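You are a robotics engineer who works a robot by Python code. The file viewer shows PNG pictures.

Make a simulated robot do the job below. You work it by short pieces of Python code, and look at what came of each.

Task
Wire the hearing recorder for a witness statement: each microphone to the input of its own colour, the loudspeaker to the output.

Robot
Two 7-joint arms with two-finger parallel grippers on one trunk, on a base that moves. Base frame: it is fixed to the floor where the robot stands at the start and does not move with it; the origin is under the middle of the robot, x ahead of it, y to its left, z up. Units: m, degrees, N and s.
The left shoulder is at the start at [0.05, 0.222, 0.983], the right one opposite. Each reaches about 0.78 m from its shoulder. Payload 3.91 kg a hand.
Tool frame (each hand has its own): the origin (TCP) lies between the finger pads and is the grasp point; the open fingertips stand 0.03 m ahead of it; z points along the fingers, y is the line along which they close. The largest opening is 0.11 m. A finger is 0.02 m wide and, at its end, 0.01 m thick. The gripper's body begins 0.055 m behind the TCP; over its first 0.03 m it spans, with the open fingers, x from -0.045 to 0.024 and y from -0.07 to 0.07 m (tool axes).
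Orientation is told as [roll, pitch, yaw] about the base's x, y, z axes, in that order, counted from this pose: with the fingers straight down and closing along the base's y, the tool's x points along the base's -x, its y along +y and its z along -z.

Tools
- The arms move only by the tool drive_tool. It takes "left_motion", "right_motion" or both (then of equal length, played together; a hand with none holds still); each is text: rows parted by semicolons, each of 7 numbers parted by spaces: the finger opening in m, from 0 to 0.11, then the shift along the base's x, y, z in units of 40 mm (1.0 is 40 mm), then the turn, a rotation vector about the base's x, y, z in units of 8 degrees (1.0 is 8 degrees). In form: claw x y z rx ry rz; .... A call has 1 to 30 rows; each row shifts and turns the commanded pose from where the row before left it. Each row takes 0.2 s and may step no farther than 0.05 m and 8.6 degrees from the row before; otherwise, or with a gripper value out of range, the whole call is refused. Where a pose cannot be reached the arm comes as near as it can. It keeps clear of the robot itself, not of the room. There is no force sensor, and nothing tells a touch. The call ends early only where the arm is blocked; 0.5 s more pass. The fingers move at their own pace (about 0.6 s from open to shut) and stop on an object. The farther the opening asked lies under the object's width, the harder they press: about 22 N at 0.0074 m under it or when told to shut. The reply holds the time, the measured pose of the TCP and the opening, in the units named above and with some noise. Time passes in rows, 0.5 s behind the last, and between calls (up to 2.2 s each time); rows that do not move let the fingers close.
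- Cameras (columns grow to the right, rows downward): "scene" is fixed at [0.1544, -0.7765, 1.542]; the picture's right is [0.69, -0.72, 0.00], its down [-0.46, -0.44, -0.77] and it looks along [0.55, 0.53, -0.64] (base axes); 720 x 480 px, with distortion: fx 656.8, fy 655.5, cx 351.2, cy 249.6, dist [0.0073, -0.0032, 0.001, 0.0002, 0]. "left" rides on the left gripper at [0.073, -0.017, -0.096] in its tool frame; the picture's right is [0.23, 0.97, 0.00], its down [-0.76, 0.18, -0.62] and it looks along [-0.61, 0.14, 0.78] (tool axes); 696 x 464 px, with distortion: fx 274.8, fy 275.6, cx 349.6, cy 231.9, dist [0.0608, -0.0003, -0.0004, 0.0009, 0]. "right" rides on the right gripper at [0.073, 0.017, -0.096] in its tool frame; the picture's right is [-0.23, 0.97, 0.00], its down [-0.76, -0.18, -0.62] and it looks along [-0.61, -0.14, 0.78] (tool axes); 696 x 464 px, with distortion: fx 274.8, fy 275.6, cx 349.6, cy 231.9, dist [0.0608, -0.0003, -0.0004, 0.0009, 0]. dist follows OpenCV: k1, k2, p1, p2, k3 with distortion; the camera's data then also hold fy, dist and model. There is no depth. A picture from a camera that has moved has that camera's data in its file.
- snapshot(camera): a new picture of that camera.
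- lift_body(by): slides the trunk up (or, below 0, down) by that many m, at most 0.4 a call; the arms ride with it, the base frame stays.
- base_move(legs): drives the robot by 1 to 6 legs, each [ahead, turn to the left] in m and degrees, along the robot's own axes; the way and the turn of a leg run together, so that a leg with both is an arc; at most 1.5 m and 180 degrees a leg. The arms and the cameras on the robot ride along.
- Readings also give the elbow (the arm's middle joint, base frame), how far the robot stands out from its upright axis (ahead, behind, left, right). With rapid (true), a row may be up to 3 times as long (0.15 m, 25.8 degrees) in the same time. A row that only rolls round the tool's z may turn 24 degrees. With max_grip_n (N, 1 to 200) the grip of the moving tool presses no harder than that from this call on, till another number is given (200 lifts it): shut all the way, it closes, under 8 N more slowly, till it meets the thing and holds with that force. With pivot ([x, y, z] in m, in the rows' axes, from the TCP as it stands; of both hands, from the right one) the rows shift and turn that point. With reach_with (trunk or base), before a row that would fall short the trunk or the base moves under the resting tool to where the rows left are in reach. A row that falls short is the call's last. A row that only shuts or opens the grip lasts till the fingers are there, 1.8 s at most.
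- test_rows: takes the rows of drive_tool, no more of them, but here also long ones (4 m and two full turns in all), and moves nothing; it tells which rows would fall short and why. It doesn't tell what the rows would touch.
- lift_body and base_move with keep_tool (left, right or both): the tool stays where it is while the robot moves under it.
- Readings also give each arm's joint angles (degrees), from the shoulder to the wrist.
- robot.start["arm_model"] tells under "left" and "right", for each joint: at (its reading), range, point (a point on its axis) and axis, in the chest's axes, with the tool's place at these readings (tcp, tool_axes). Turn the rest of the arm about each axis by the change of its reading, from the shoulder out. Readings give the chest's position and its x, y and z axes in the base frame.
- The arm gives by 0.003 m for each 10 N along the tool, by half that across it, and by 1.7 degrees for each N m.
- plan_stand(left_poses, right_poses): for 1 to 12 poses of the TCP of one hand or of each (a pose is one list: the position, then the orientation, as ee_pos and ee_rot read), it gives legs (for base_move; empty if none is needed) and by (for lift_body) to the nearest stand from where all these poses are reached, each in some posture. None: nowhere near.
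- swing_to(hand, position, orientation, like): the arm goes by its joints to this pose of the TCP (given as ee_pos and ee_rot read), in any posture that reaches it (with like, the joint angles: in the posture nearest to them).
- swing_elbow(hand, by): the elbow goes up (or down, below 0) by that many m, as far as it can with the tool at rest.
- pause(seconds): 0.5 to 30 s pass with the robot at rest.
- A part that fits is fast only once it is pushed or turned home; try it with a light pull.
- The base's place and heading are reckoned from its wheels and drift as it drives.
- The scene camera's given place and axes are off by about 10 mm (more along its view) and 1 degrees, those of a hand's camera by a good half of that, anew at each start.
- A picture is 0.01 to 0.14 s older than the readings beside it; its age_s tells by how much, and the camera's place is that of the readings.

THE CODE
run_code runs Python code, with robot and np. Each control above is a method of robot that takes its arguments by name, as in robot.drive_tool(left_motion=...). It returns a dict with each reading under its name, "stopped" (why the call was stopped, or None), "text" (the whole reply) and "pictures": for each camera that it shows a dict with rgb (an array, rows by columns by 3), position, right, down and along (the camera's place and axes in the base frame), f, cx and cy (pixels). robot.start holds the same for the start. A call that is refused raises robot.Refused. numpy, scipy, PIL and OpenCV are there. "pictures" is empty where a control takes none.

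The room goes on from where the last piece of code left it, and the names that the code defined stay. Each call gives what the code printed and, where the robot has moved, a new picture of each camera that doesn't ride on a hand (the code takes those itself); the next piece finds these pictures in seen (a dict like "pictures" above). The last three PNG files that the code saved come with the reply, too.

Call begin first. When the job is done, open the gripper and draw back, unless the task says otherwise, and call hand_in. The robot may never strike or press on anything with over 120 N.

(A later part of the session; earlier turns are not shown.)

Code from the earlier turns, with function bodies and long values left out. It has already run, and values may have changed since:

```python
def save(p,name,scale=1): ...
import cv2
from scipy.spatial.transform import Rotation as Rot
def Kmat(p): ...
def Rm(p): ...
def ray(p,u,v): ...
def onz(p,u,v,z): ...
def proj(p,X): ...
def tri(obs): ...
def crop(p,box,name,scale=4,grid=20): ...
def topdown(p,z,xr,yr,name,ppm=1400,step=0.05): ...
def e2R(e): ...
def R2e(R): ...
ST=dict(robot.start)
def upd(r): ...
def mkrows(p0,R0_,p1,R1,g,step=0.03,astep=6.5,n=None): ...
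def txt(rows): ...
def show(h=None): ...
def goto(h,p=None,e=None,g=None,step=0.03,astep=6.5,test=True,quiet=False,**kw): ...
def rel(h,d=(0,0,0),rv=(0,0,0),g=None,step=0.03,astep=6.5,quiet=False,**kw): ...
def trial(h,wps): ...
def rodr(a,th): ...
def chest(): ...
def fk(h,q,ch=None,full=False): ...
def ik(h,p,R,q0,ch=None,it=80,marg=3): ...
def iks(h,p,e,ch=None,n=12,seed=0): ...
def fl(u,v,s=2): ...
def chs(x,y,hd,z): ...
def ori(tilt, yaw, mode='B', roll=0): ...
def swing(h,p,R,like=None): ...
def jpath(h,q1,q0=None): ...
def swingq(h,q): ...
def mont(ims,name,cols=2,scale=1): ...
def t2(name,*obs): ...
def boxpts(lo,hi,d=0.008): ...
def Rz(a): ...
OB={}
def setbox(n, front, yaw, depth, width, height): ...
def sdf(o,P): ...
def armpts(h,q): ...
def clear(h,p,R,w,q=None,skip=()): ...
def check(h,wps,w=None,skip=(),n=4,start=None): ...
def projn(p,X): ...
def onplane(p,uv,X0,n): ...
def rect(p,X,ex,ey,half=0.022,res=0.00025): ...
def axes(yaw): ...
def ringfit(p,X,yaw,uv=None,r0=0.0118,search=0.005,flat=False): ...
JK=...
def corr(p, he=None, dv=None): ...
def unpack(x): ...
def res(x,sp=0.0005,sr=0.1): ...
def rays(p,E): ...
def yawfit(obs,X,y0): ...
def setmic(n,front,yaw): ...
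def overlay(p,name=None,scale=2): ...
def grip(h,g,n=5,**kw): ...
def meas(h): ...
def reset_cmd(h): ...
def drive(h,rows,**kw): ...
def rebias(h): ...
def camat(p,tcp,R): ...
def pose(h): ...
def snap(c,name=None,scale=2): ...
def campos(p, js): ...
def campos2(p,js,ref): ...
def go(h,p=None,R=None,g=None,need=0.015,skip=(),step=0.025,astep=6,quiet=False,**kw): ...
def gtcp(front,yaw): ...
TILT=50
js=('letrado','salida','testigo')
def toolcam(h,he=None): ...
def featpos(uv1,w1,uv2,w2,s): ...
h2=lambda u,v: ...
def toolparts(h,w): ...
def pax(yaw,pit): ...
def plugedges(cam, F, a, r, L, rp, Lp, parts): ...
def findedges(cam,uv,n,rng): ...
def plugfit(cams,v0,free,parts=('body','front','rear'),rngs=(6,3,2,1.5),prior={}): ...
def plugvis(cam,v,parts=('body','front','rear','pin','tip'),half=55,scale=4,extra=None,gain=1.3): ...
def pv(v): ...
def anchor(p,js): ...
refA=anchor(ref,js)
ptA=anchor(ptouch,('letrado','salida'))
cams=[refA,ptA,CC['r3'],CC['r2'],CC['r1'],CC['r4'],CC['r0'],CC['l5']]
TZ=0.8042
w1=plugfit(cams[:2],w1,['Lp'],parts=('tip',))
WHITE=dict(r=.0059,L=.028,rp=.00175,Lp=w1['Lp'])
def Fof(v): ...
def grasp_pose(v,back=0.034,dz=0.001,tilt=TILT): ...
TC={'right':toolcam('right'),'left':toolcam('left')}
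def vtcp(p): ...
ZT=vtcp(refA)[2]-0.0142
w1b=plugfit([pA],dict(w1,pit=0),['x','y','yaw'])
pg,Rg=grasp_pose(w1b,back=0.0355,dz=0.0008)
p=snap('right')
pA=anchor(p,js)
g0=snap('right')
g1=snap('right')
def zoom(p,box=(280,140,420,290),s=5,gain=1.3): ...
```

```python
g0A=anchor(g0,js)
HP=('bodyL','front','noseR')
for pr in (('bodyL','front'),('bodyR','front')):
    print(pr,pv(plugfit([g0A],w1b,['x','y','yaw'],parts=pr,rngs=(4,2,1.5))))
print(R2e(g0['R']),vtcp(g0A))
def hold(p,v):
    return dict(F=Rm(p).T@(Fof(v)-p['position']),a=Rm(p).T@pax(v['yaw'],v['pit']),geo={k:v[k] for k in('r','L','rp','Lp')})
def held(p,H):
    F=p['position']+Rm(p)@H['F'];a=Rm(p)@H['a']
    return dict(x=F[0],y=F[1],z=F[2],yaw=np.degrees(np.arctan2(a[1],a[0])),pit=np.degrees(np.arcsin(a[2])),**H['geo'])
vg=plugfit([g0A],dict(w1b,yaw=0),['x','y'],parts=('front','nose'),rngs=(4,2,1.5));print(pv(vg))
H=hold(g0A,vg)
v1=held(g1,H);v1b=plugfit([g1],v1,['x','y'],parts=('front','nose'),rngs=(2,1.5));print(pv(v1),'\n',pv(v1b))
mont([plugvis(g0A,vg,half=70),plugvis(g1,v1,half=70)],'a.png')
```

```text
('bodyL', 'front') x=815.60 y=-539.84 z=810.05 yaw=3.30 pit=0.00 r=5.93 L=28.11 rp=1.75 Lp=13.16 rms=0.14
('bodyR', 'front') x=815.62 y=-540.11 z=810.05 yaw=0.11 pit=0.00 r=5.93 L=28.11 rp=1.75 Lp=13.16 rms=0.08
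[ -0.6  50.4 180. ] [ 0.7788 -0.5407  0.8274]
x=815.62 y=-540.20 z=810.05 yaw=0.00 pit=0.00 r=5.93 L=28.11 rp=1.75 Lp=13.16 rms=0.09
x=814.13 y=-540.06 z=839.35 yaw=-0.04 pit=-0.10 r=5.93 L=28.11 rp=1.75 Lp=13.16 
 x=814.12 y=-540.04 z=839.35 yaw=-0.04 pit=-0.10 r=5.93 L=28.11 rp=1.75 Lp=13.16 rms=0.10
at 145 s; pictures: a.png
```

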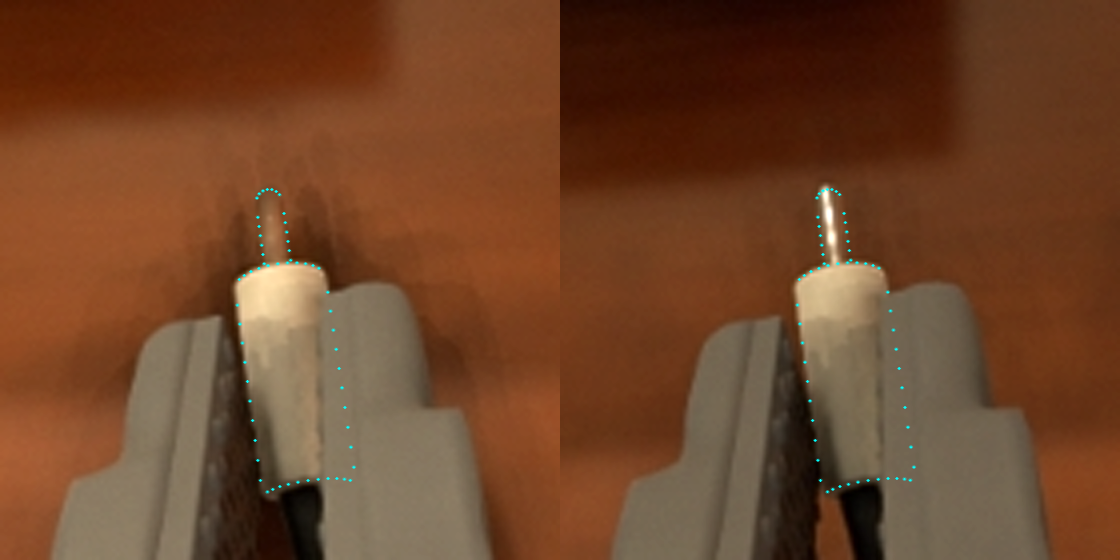

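```python
WHITE['Lp']=0.014;H['geo']['Lp']=0.014
def tipof(v): return Fof(v)+pax(v['yaw'],v['pit'])*v['Lp']
def anchor1(p,j,r=0.0121):
    f=ringfit(p,*JK[j]);q=dict(p);o=p['position'];d=(f['X']-o)*r/f['r'];q['position']=JK[j][0]-d;return q
def state(h,H,j,js=None,name=None,verbose=True):
    p=snap(h);q=anchor(p,js) if js else anchor1(p,j)
    v=held(q,H);a,ex,ez=axes(JK[j][1]);d=tipof(v)-JK[j][0]
    w=plugfit([q],v,['x','y'],parts=('front','nose'),rngs=(3,1.5));sl=Fof(w)-Fof(v)
    e=np.array([d@a,d@ex,d@ez])*1000
    if verbose: print('tip: depth %.2f right %.2f up %.2f | yaw %.1f pit %.1f | slip fwd %.2f right %.2f | vis-meas'%(*e,v['yaw']-JK[j][1],v['pit'],sl@a*1000,sl@ex*1000),np.round((q['position']-p['position'])*1000,1),'w',ST[h+'_width'])
    im=plugvis(q,v,half=70,extra=projn(q,JK[j][0]),parts=('front','nose','tip'))
    if name: save(im,name)
    return e,v,q,im
def tipmove(h,j,d,step=0.003,**kw):
    a,ex,ez=axes(JK[j][1]);return rel(h,(a*d[0]+ex*d[1]+ez*d[2])/1000,step=step,quiet=True,**kw)
def toolfor(h,H,tip,yaw):
    # tool pose that puts the held pin tip at 'tip', level and heading 'yaw'
    p0,R0_=pose(h);tc=TC[h];Ft=tc['position']+Rm(tc)@H['F'];at=Rm(tc)@H['a']
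    aw=R0_@at;y0=np.degrees(np.arctan2(aw[1],aw[0]));R=Rz(yaw-y0)@R0_;aw=R@at
    R=Rot.align_vectors([axes(yaw)[0]],[aw])[0].as_matrix()@R
    return np.array(tip)-R@(Ft+at*H['geo']['Lp']),R
j='salida';a,ex,ez=axes(JK[j][1])
pt,Rt=toolfor('right',H,JK[j][0]-a*0.035+[0,0,0.004],JK[j][1]);go('right',pt,Rt,step=0.015)
pt,Rt=toolfor('right',H,JK[j][0]-a*0.012,JK[j][1]);go('right',pt,Rt,step=0.008,need=0.01)
e,v,q,im=state('right',H,j,js,'b.png');save(q,'a.png',2)
```

```text
chk right finger/table 29, body/spk 50, finger/rec 56, body/table 56 | q [87, 24, -92, 90, -141, 67, 75] marg 23 err 0.0000
  at [ 0.8155 -0.4452  0.8595] dp [-2.1  1.4  2.6] [-0.   0.4 -0.1] w 0.0105 J [82, 23, -86, 90, -144, 70, 71] elbz 0.9795 chz 1.0154
 chk right finger/table 25, finger/rec 33, body/green 44, body/table 52 | q [85, 21, -91, 83, -141, 64, 71] marg 22 err 0.0000
  at [ 0.8419 -0.4504  0.8502] dp [ 1.5 -0.7 -2.7] [-0.  -0.3 -0.3] w 0.0105 J [82, 21, -86, 82, -144, 66, 69] elbz 0.9742 chz 1.0154
tip: depth -10.28 right 1.64 up -2.98 | yaw 0.0 pit 0.2 | slip fwd 0.04 right -0.03 | vis-meas [-0.1  0.1 -0.3] w 0.0105
at 148 s; pictures: scene, b.png, a.png
```

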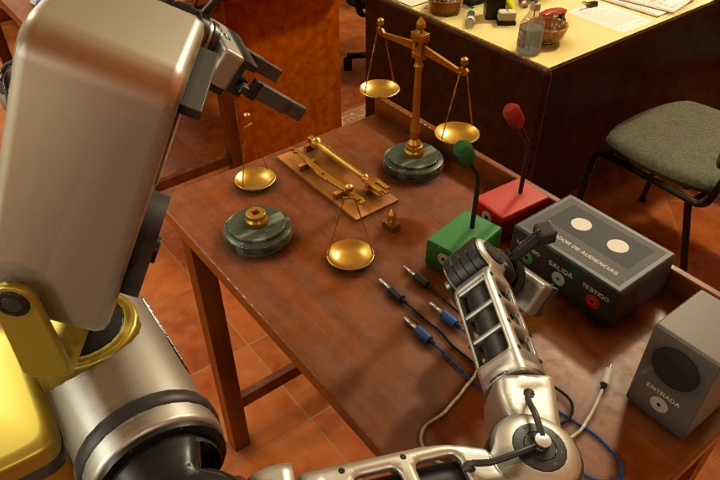

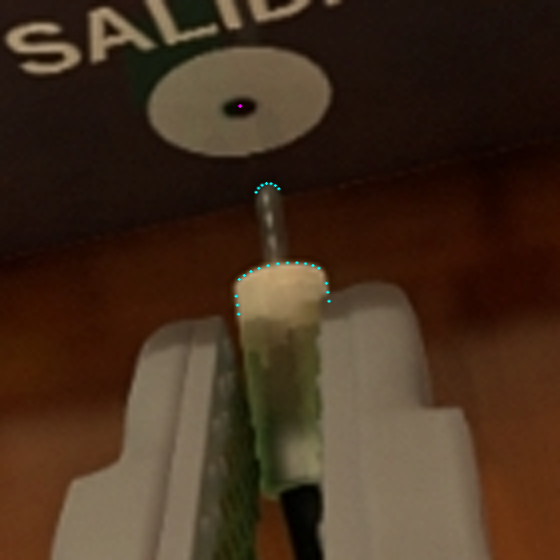

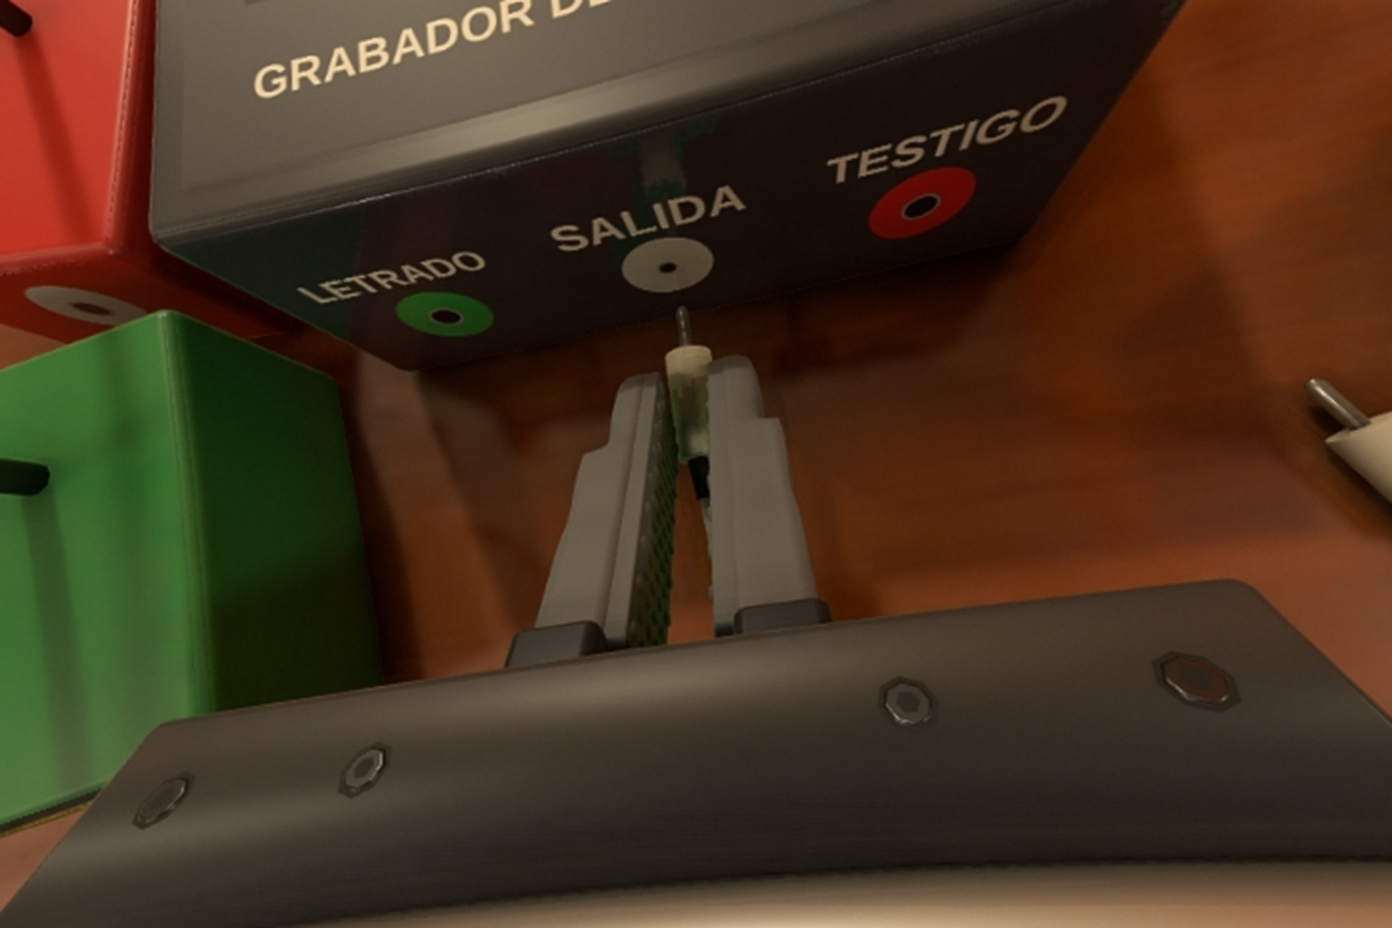

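```python
def approach(h,H,j,js,e,depths=(-7,-5.5,-4,-2.8,-1.6),bias=(0,0)):
    ims=[];gains=[1,.7,.5,.4,.33,.3,.3,.3];cur=e[0]
    for k,dp in enumerate(depths):
        g=gains[k];cur=cur+g*(e[0]-cur)
        tipmove(h,j,(dp-cur,-g*(e[1]-bias[0]),-g*(e[2]-bias[1])));cur=dp
        e,v,q,im=state(h,H,j,js);ims.append(im)
    return e,ims
e,ims=approach('right',H,j,js,e)
mont(ims[-2:],'a.png')
```

```text
tip: depth -7.02 right 0.10 up -0.23 | yaw -0.1 pit 0.1 | slip fwd 0.04 right -0.04 | vis-meas [1.  0.5 0.1] w 0.0105
tip: depth -6.34 right -0.73 up 0.75 | yaw 0.0 pit 0.1 | slip fwd 0.03 right -0.03 | vis-meas [-0.4 -0.3 -0.8] w 0.0105
tip: depth -4.11 right -0.37 up 0.69 | yaw -0.1 pit 0.1 | slip fwd 0.04 right -0.04 | vis-meas [-0.6 -0.7 -0.4] w 0.0105
tip: depth -2.45 right 0.84 up -0.13 | yaw -0.1 pit 0.2 | slip fwd 0.04 right -0.04 | vis-meas [-0.4  0.1 -0.9] w 0.0105
tip: depth -1.21 right -0.96 up -0.38 | yaw -0.0 pit 0.2 | slip fwd 0.03 right -0.06 | vis-meas [ 0.4  0.2 -1.8] w 0.0105
at 151 s; pictures: scene, a.png
```

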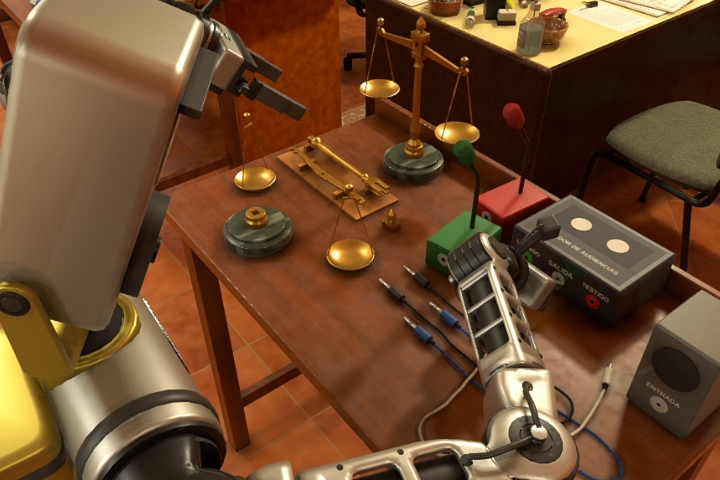

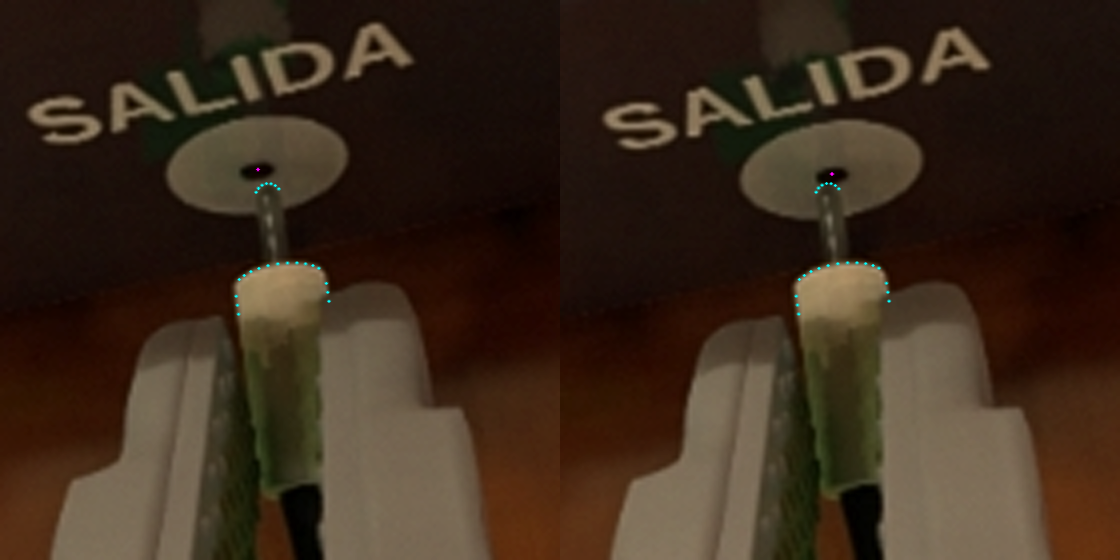

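```python
ims=[]
tipmove('right',j,(3.5,0.35,0.15),step=0.0012);e,v,q,im=state('right',H,j,js);ims.append(im)
if e[0]>1:
    tipmove('right',j,(3,0,0),step=0.0015);e,v,q,im=state('right',H,j,js);ims.append(im)
mont(ims,'a.png')
```

```text
tip: depth 1.61 right 0.55 up 0.25 | yaw 0.1 pit 0.2 | slip fwd 0.04 right -0.04 | vis-meas [ 0.7  0.8 -0.2] w 0.0105
tip: depth 4.24 right -0.01 up 0.06 | yaw 0.1 pit 0.1 | slip fwd 0.03 right -0.07 | vis-meas [ 0.9  0.3 -0.3] w 0.0105
at 153 s; pictures: scene, a.png
```

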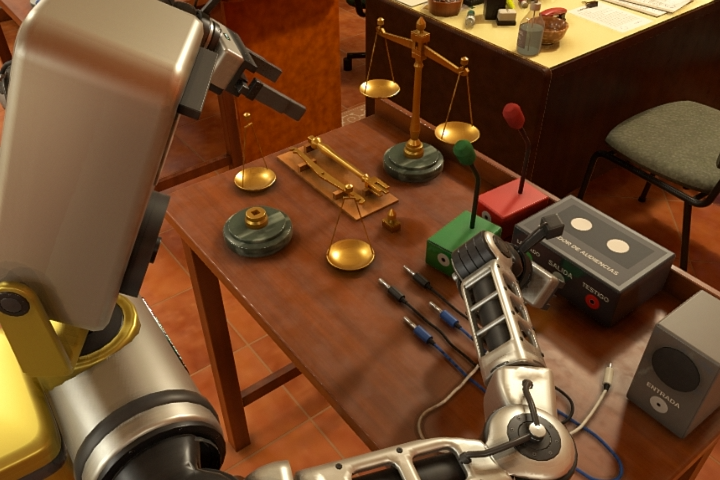

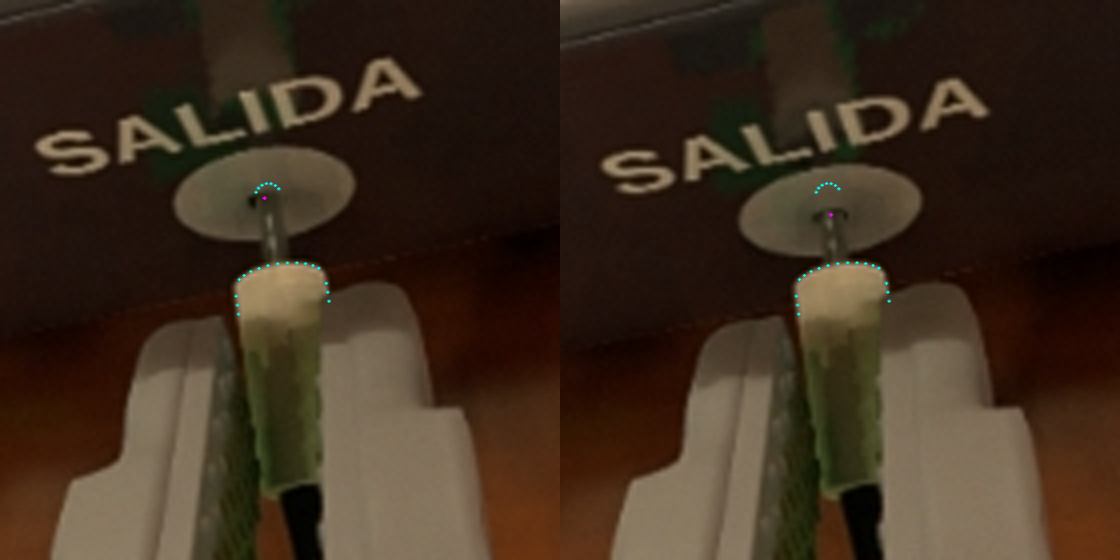

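```python
ims=[];cmd=4.7
for k in range(5):
    d=2.5 if k<4 else 1.5
    tipmove('right',j,(d,0,0),step=0.0013);cmd+=d;print('cmd',cmd,end=' ');e,v,q,im=state('right',H,j,('letrado','testigo'));ims.append(im)
    if cmd-e[0]>3: break
mont(ims[-4:],'a.png')
```

```text
cmd 7.2 tip: depth 6.49 right 0.02 up 0.03 | yaw -0.0 pit -0.0 | slip fwd -0.02 right -0.08 | vis-meas [-0.3  0.3 -1.9] w 0.0105
cmd 9.7 tip: depth 7.82 right 0.04 up 0.01 | yaw 0.1 pit -0.1 | slip fwd -0.01 right -0.01 | vis-meas [ 0.2 -0.3 -0.9] w 0.0105
cmd 12.2 tip: depth 9.07 right 0.03 up 0.02 | yaw -0.1 pit -0.3 | slip fwd -0.02 right -0.02 | vis-meas [-0.1 -0.9 -1. ] w 0.0105
at 155 s; pictures: scene, a.png
```

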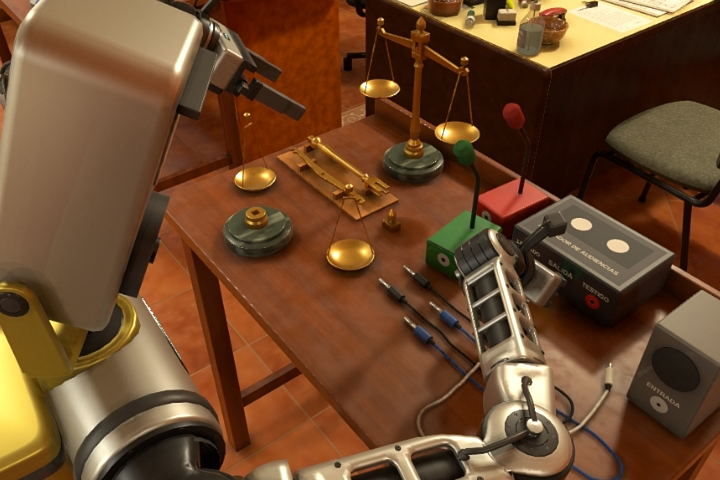

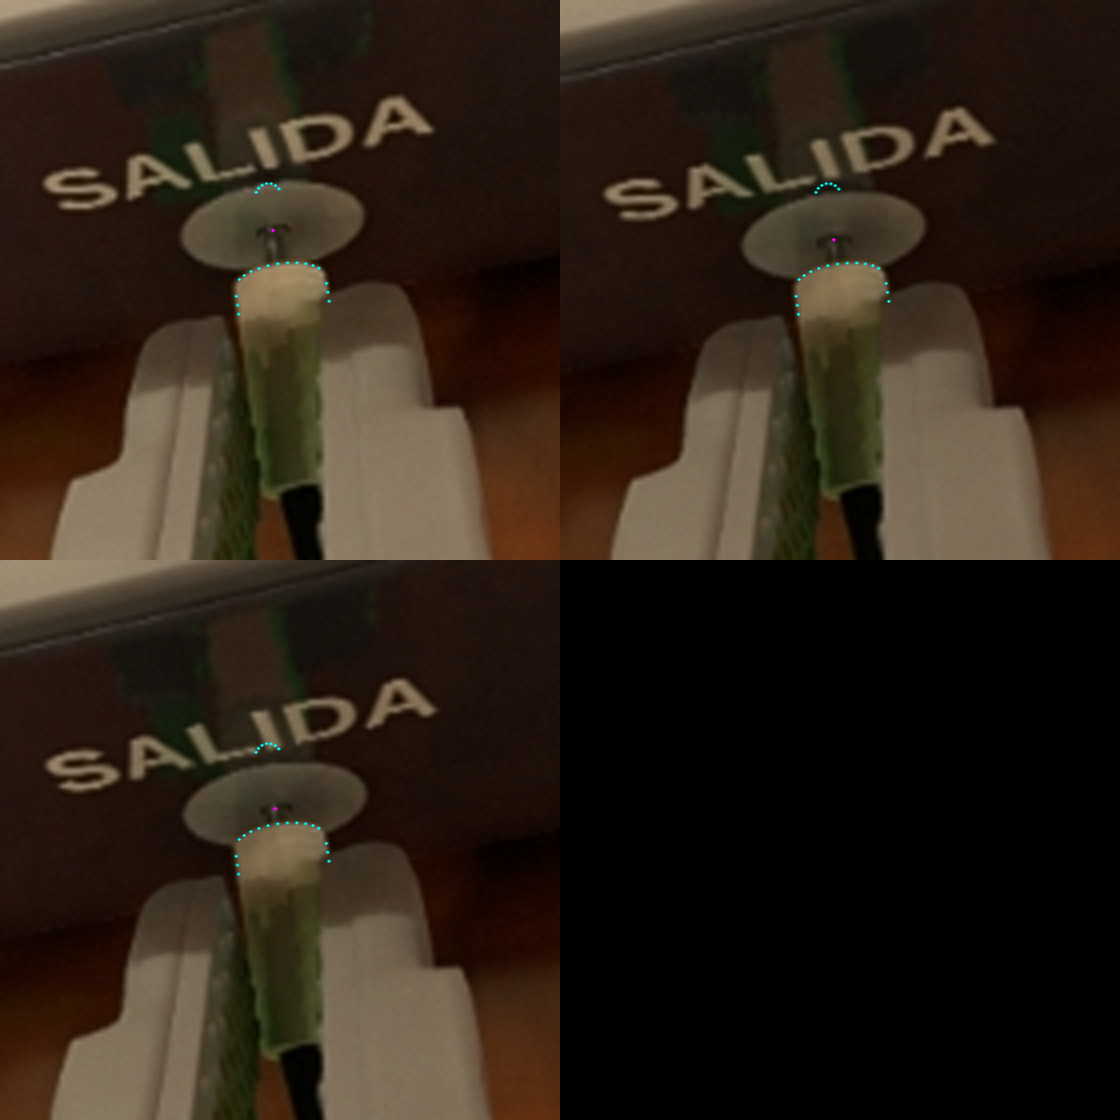

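```python
ims=[]
for k in range(6):
    d=2
    tipmove('right',j,(d,0,0),step=0.001);cmd+=d;print('cmd',cmd,end=' ');e,v,q,im=state('right',H,j,('letrado','testigo'));ims.append(im)
    if cmd-e[0]>6.5 or e[0]>13.6: break
mont(ims[-4:],'a.png')
```

```text
cmd 14.2 tip: depth 9.76 right -0.01 up 0.02 | yaw -0.1 pit -0.4 | slip fwd -0.01 right -0.02 | vis-meas [ 0.8  0.  -1.1] w 0.0105
cmd 16.2 tip: depth 10.25 right -0.03 up 0.02 | yaw -0.2 pit -0.5 | slip fwd -0.00 right -0.01 | vis-meas [-0.7 -0.7 -1.6] w 0.0105
cmd 18.2 tip: depth 14.19 right 0.02 up -0.05 | yaw -0.1 pit -0.3 | slip fwd -0.02 right -0.04 | vis-meas [-0.  -0.1  0.3] w 0.0105
at 156 s; pictures: scene, a.png
```

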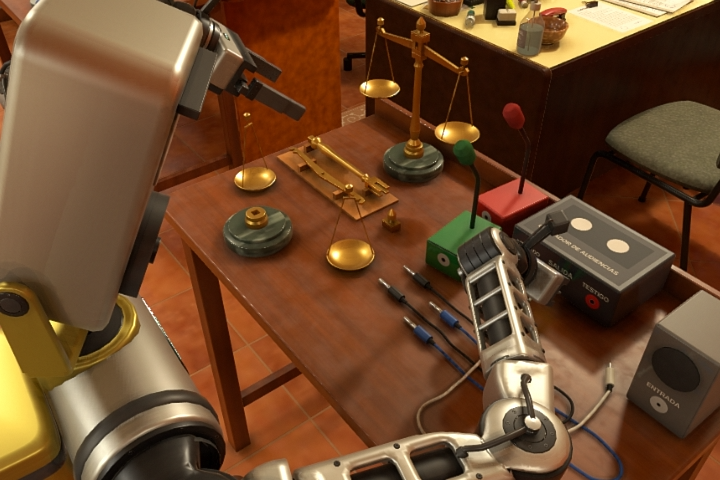

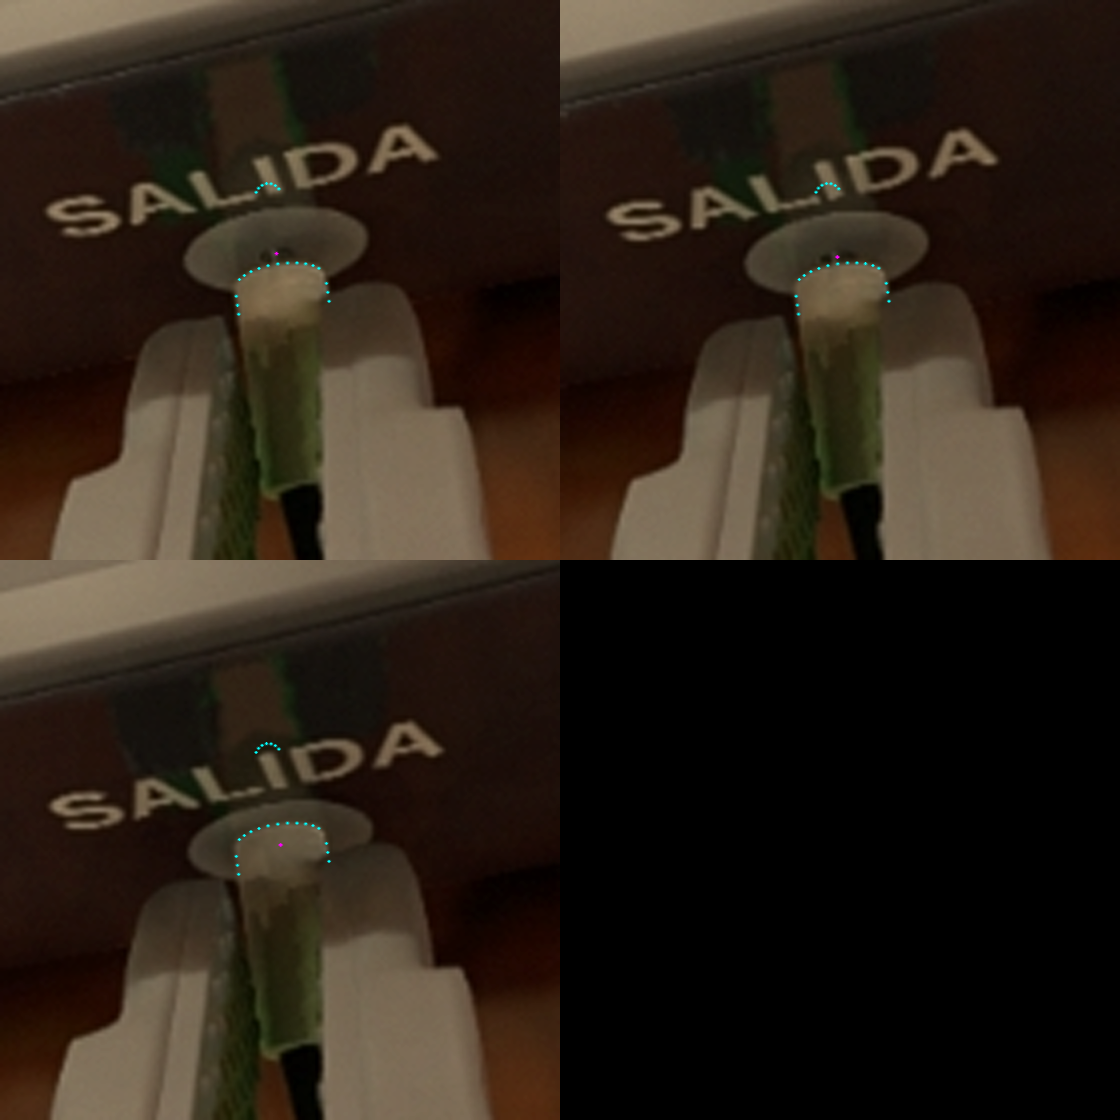

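```python
for d in(-4,-2,2):
    tipmove('right',j,(d,0,0),step=0.001);cmd+=d;print('cmd',cmd,end=' ');e,v,q,im=state('right',H,j,('letrado','testigo'))
grip('right',0.03,3)
a,ex,ez=axes(JK[j][1])
rel('right',-a*0.012+[0,0,0.022],step=0.008)
go('right',[0.79,-0.47,0.90],ori(TILT,-7.7),g=0.05)
p=snap('right','a.png')
def seated(p,j,geo,js=None):
    q=anchor(p,js) if js else p
    v=dict(x=JK[j][0][0],y=JK[j][0][1],z=JK[j][0][2],yaw=JK[j][1],pit=0,**geo)
    w=plugfit([q],v,['x','y'],parts=('body','rear'),rngs=(4,2,1.5));a,ex,ez=axes(JK[j][1]);d=(Fof(w)-Fof(v))*1000
    print(j,'shoulder vs ring: fwd %.2f right %.2f'%(d@a,d@ex));return plugvis(q,v,parts=('body','front','rear'),half=70)
save(seated(p,'salida',WHITE,('letrado','testigo')),'b.png')
```

```text
cmd 14.2 tip: depth 14.21 right 0.02 up 0.05 | yaw 0.0 pit 0.4 | slip fwd -0.02 right -0.07 | vis-meas [ 0.2 -0.2 -0.7] w 0.0105
cmd 12.2 tip: depth 14.21 right 0.01 up 0.02 | yaw 0.1 pit 0.4 | slip fwd -0.03 right -0.08 | vis-meas [-0.9 -0.5 -0.8] w 0.0105
cmd 14.2 tip: depth 14.19 right 0.01 up 0.05 | yaw 0.0 pit 0.4 | slip fwd -0.01 right -0.10 | vis-meas [-0.8 -0.5 -0.7] w 0.0105
  grip right 0.0293 [0.8663, -0.4532, 0.8522] [-0.6, 50.9, 172.3]
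right [0.8554, -0.4498, 0.8749] [-0.5, 50.9, 172.3] w 0.0293 J [83.6, 19.1, -84.2, 78.9, -141.2, 65.7, 65.1] elb [0.5016, -0.637, 0.9849]
 chk right finger/rec 33, finger/table 54, body/green 60, finger/green 76 | q [91, 30, -90, 99, -136, 71, 74] marg 24 err 0.0000
  at [ 0.793  -0.4733  0.9016] dp [ 3.  -3.3  1.6] [ 0.2  0.3 -0.1] w 0.0498 J [88, 30, -84, 98, -137, 74, 69] elbz 1.0027 chz 1.0092
salida shoulder vs ring: fwd -1.36 right -0.00
at 162 s; pictures: scene, a.png, b.png
```

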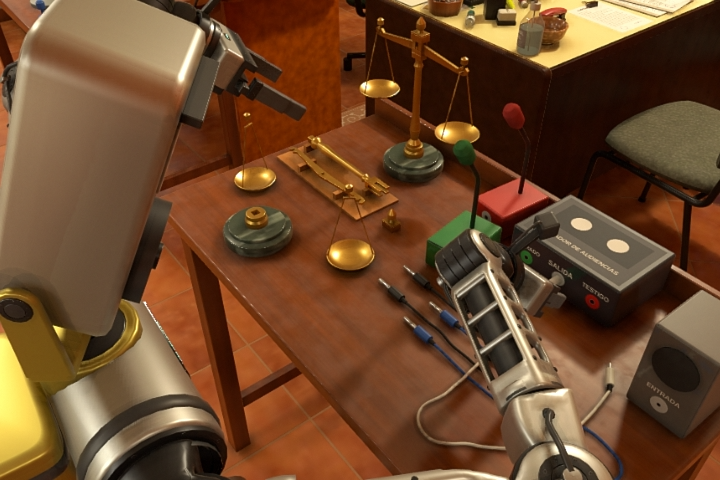

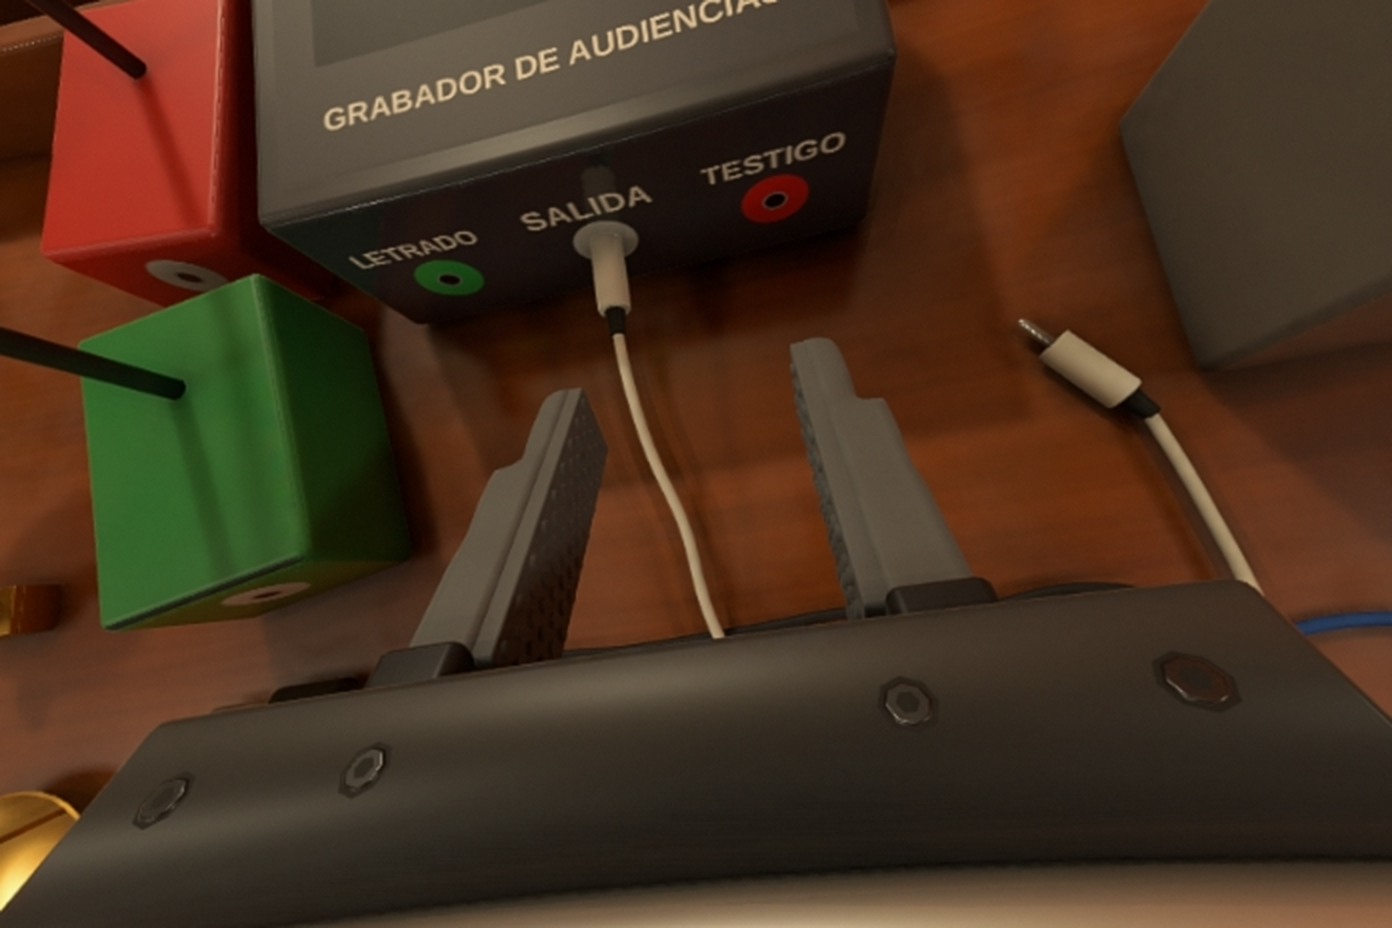

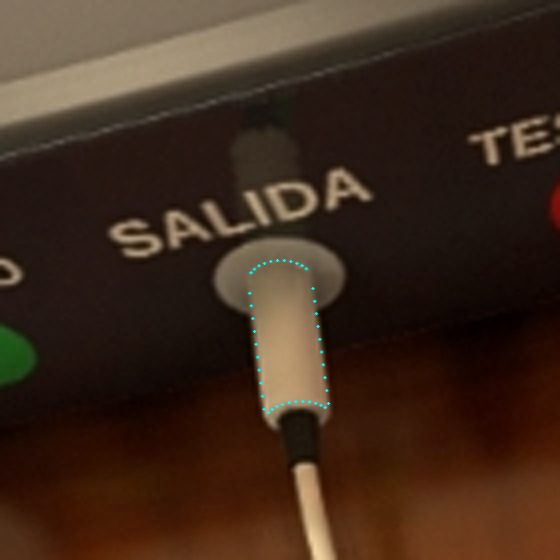

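```python
pA=anchor(p,('letrado','testigo'))
ZW=0.8101
def plug0(p,uvF,uvR,z,geo):
    F=onz(p,*uvF,z);Rr=onz(p,*uvR,z);d=F-Rr
    return dict(x=F[0],y=F[1],z=z,yaw=np.degrees(np.arctan2(d[1],d[0])),pit=0,**geo)
w2=plugfit([pA],plug0(pA,h2(1057,347),h2(1128,396),ZW,WHITE),['x','y','yaw']);print(pv(w2))
def addplug(j,geo):
    a=axes(JK[j][1])[0];OB['plug_'+j]=('cap',JK[j][0]-a*.005,JK[j][0]-a*.04,geo['r'])
addplug('salida',WHITE)
cen=Fof(w2)-axes(w2['yaw'])[0]*0.018
for y_ in(w2['yaw'],18,12,6):
    pg=cen-axes(y_)[0]*0.017;pg[2]=ZT+.001
    check('right',[(pg+[-.03,0,.05],ori(52,y_)),(pg,ori(52,y_))],w=0.036)
```

```text
x=818.11 y=-597.30 z=810.10 yaw=28.17 pit=0.00 r=5.90 L=28.00 rp=1.75 Lp=14.00 rms=0.08
 chk right cam/spk -14, finger/spk -12, body/spk -12, finger/table 0 | q [77, 54, -82, 84, -86, 35, -15] marg 29 err 0.0000
 chk right finger/spk -10, cam/spk -5, finger/table 0, body/spk 3 | q [78, 54, -86, 91, -108, 34, 14] marg 29 err 0.0000
 chk right finger/spk -8, finger/table 0, cam/spk 1, body/spk 12 | q [79, 54, -86, 93, -120, 36, 29] marg 28 err 0.0000
 chk right finger/spk -8, finger/table 0, cam/spk 6, body/spk 20 | q [79, 53, -87, 96, -130, 41, 42] marg 28 err 0.0000
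at 162 s; pictures: none, as the robot has not moved
```

```python
go('right',[0.68,-0.58,0.93],ori(42,0),g=0.11)
p=snap('right','a.png')
def tdview(p,name,xr=(0.48,0.95),yr=(-0.76,-0.16),ppm=2200,z=None):
    z=TZ+.003 if z is None else z
    im=topdown(p,z,xr,yr,None,ppm,0.05)
    im=cv2.convertScaleAbs(im,alpha=1.25)
    if name: save(im,name)
    return im
tdview(p,'b.png');
```

```text
chk right finger/spk 49, finger/plug_salida 73, finger/table 77, body/spk 87 | q [96, 61, -85, 119, -114, 70, 52] marg 25 err 0.0000
  at [ 0.674  -0.5778  0.9317] dp [-6.   2.2  1.7] [ 0.  -0.1  0.4] w 0.1097 J [90, 61, -77, 120, -115, 74, 51] elbz 1.0136 chz 1.0092
at 164 s; pictures: scene, a.png, b.png
```

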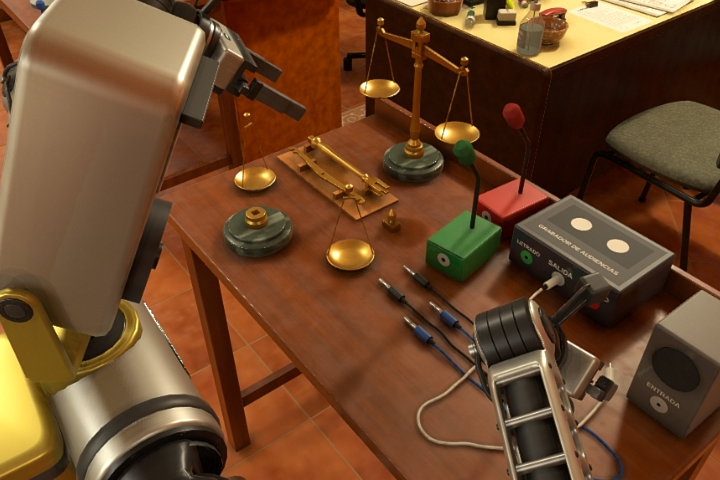

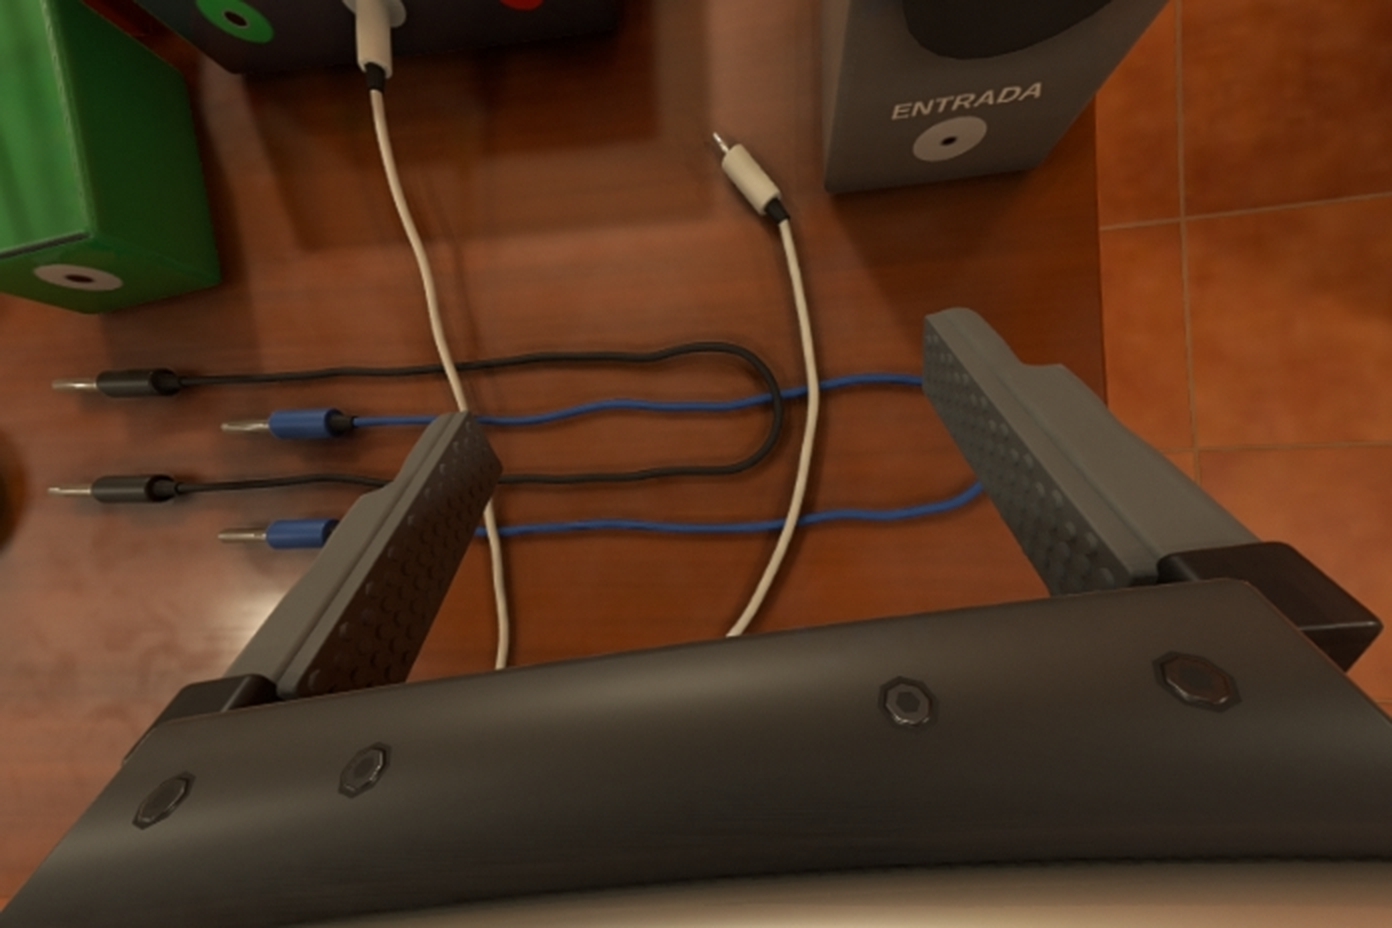

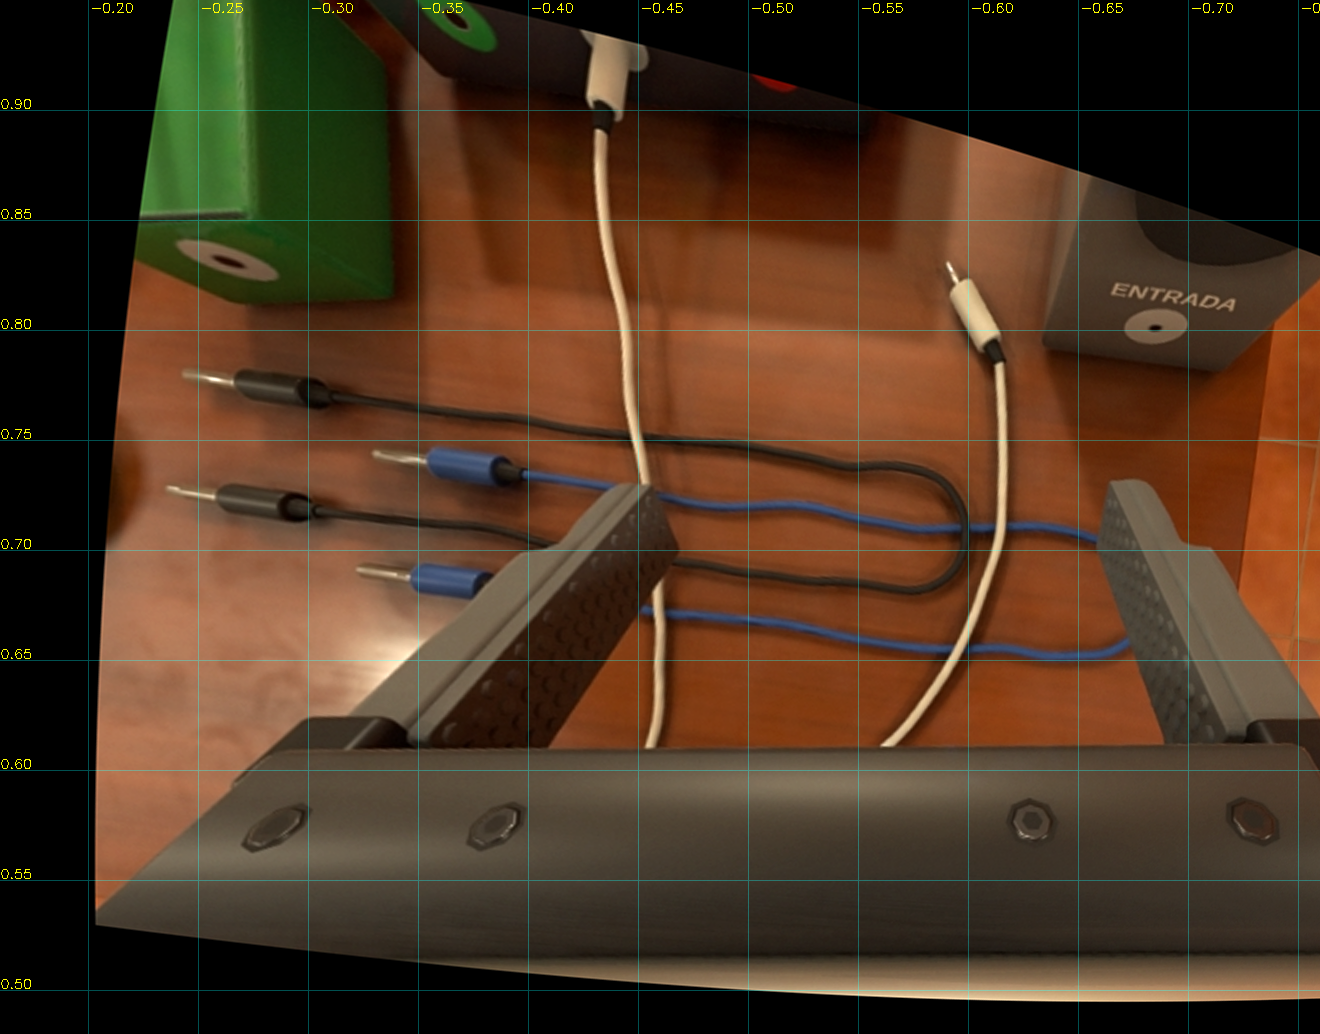

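```python
def tipgrasp(xy,yaw,tilt=TILT,dz=0.0003):
    t=np.radians(tilt);fw=0.028*np.sin(t)-0.007*np.cos(t);dn=0.028*np.cos(t)+0.007*np.sin(t)
    p=np.array([xy[0],xy[1],0.])-axes(yaw)[0]*fw;p[2]=ZT-0.0234+dn+dz+0.001;return p,ori(tilt,yaw)
pg,Rg=tipgrasp((0.762,-0.6155),0)
go('right',pg+[0,0,0.04],Rg,g=0.022,need=0.015)
go('right',pg+[0,0,0.007],Rg,need=0.003,step=0.012)
go('right',pg,Rg,need=-0.002,step=0.004)
grip('right',0.0,5)
p=snap('right')
rel('right',(0,0,0.004),step=0.004,quiet=True)
rel('right',(0.0,0.055,0),step=0.008)
q=snap('right');mont([p,q],'a.png')
```

```text
chk right finger/spk 10, finger/table 40, cam/spk 52, body/spk 65 | q [80, 58, -81, 107, -130, 54, 48] marg 25 err 0.0000
Traceback (most recent call last):
  File "code63", line 6, in <module>
    go('right',pg+[0,0,0.04],Rg,g=0.022,need=0.015)
    ~~^^^^^^^^^^^^^^^^^^^^^^^^^^^^^^^^^^^^^^^^^^^^^
  File "code41", line 6, in go
    if c<need: raise RuntimeError('too close')
               ^^^^^^^^^^^^^^^^^^^^^^^^^^^^^^^
RuntimeError: too close
at 164 s; pictures: none, as the robot has not moved
```

```python
grip('right',0.022,4)
go('right',pg+[0,0,0.04],Rg,need=0.012)
go('right',pg+[0,0,0.007],Rg,need=0.003,step=0.012)
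go('right',pg,Rg,need=-0.002,step=0.004)
grip('right',0.0,5)
p=snap('right')
rel('right',(0,0,0.004),step=0.004,quiet=True)
rel('right',(0.0,0.055,0),step=0.008)
q=snap('right');mont([p,q],'a.png')
```

```text
grip right 0.0216 [0.6741, -0.5777, 0.9315] [0.0, 42.1, -179.6]
 chk right finger/spk 15, finger/table 40, cam/spk 52, body/spk 65 | q [80, 58, -81, 107, -130, 54, 48] marg 25 err 0.0000
  at [ 0.7472 -0.6134  0.8654] dp [ 2.1  2.1 -2.3] [ 0.   0.1 -0.1] w 0.0216 J [80, 58, -81, 107, -130, 54, 49] elbz 0.9805 chz 1.0089
 chk right finger/table 7, finger/spk 15, body/table 35, cam/spk 46 | q [76, 58, -82, 106, -135, 51, 51] marg 29 err 0.0000
  at [ 0.7443 -0.6178  0.8361] dp [-0.8 -2.3  1.4] [-0.1  0.1 -0.2] w 0.0216 J [76, 58, -82, 106, -135, 51, 51] elbz 0.9679 chz 1.0089
 chk right finger/table 0, finger/spk 15, body/table 28, cam/spk 46 | q [75, 58, -82, 106, -136, 50, 51] marg 28 err 0.0000
  at [ 0.747  -0.6141  0.8272] dp [ 1.9  1.4 -0.5] [ 0.   0.1 -0.2] w 0.0216 J [76, 58, -84, 106, -136, 50, 52] elbz 0.9693 chz 1.0088
  grip right 0.0027 [0.747, -0.6141, 0.8272] [0.0, 49.9, 179.8]
right [0.7458, -0.5582, 0.8323] [0.0, 49.9, 179.8] w 0.0027 J [75.4, 50.7, -82.5, 109.1, -141.3, 58.1, 59.6] elb [0.3888, -0.7556, 0.9607]
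at 173 s; pictures: scene, a.png
```

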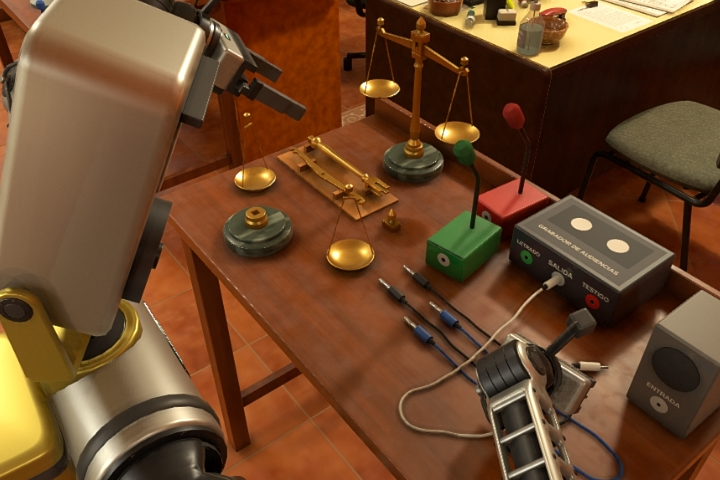

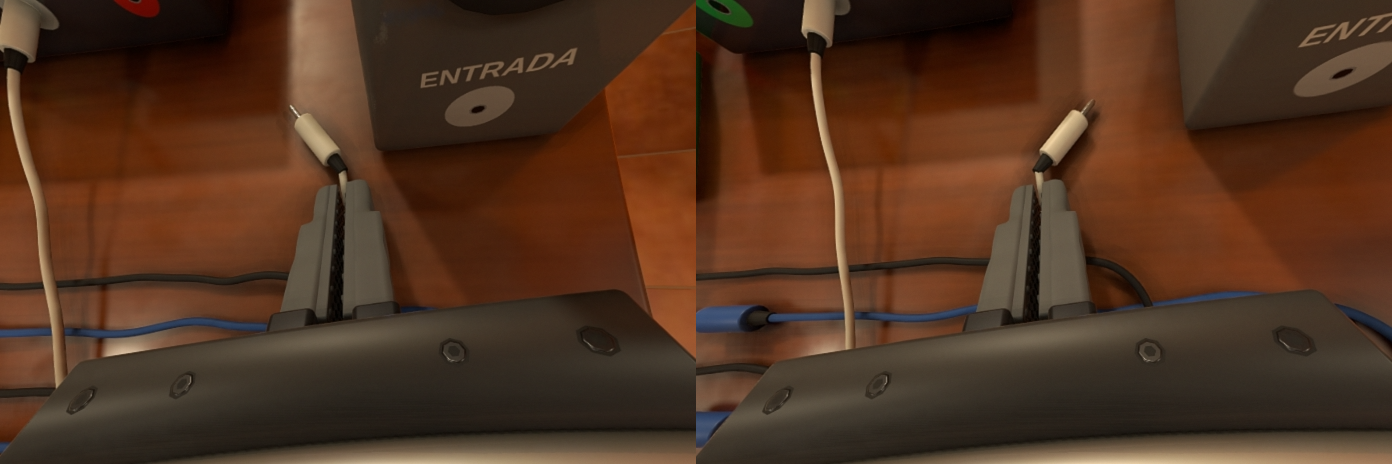

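```python
rel('right',(0.0,-0.021,0),step=0.007,quiet=True)
rel('right',(0,0,-0.003),g=0.02,quiet=True);grip('right',0.02,2)
rel('right',(0.015,0,0.035),g=0.034,step=0.012)
p=snap('right','a.png')
```

```text
grip right 0.0201 [0.7462, -0.58, 0.8285] [0.0, 49.9, 179.8]
right [0.76, -0.5828, 0.8643] [0.0, 49.9, 179.8] w 0.0341 J [79.3, 51.9, -81.2, 105.5, -134.0, 57.0, 53.1] elb [0.3875, -0.7581, 0.9763]
at 176 s; pictures: scene, a.png
```

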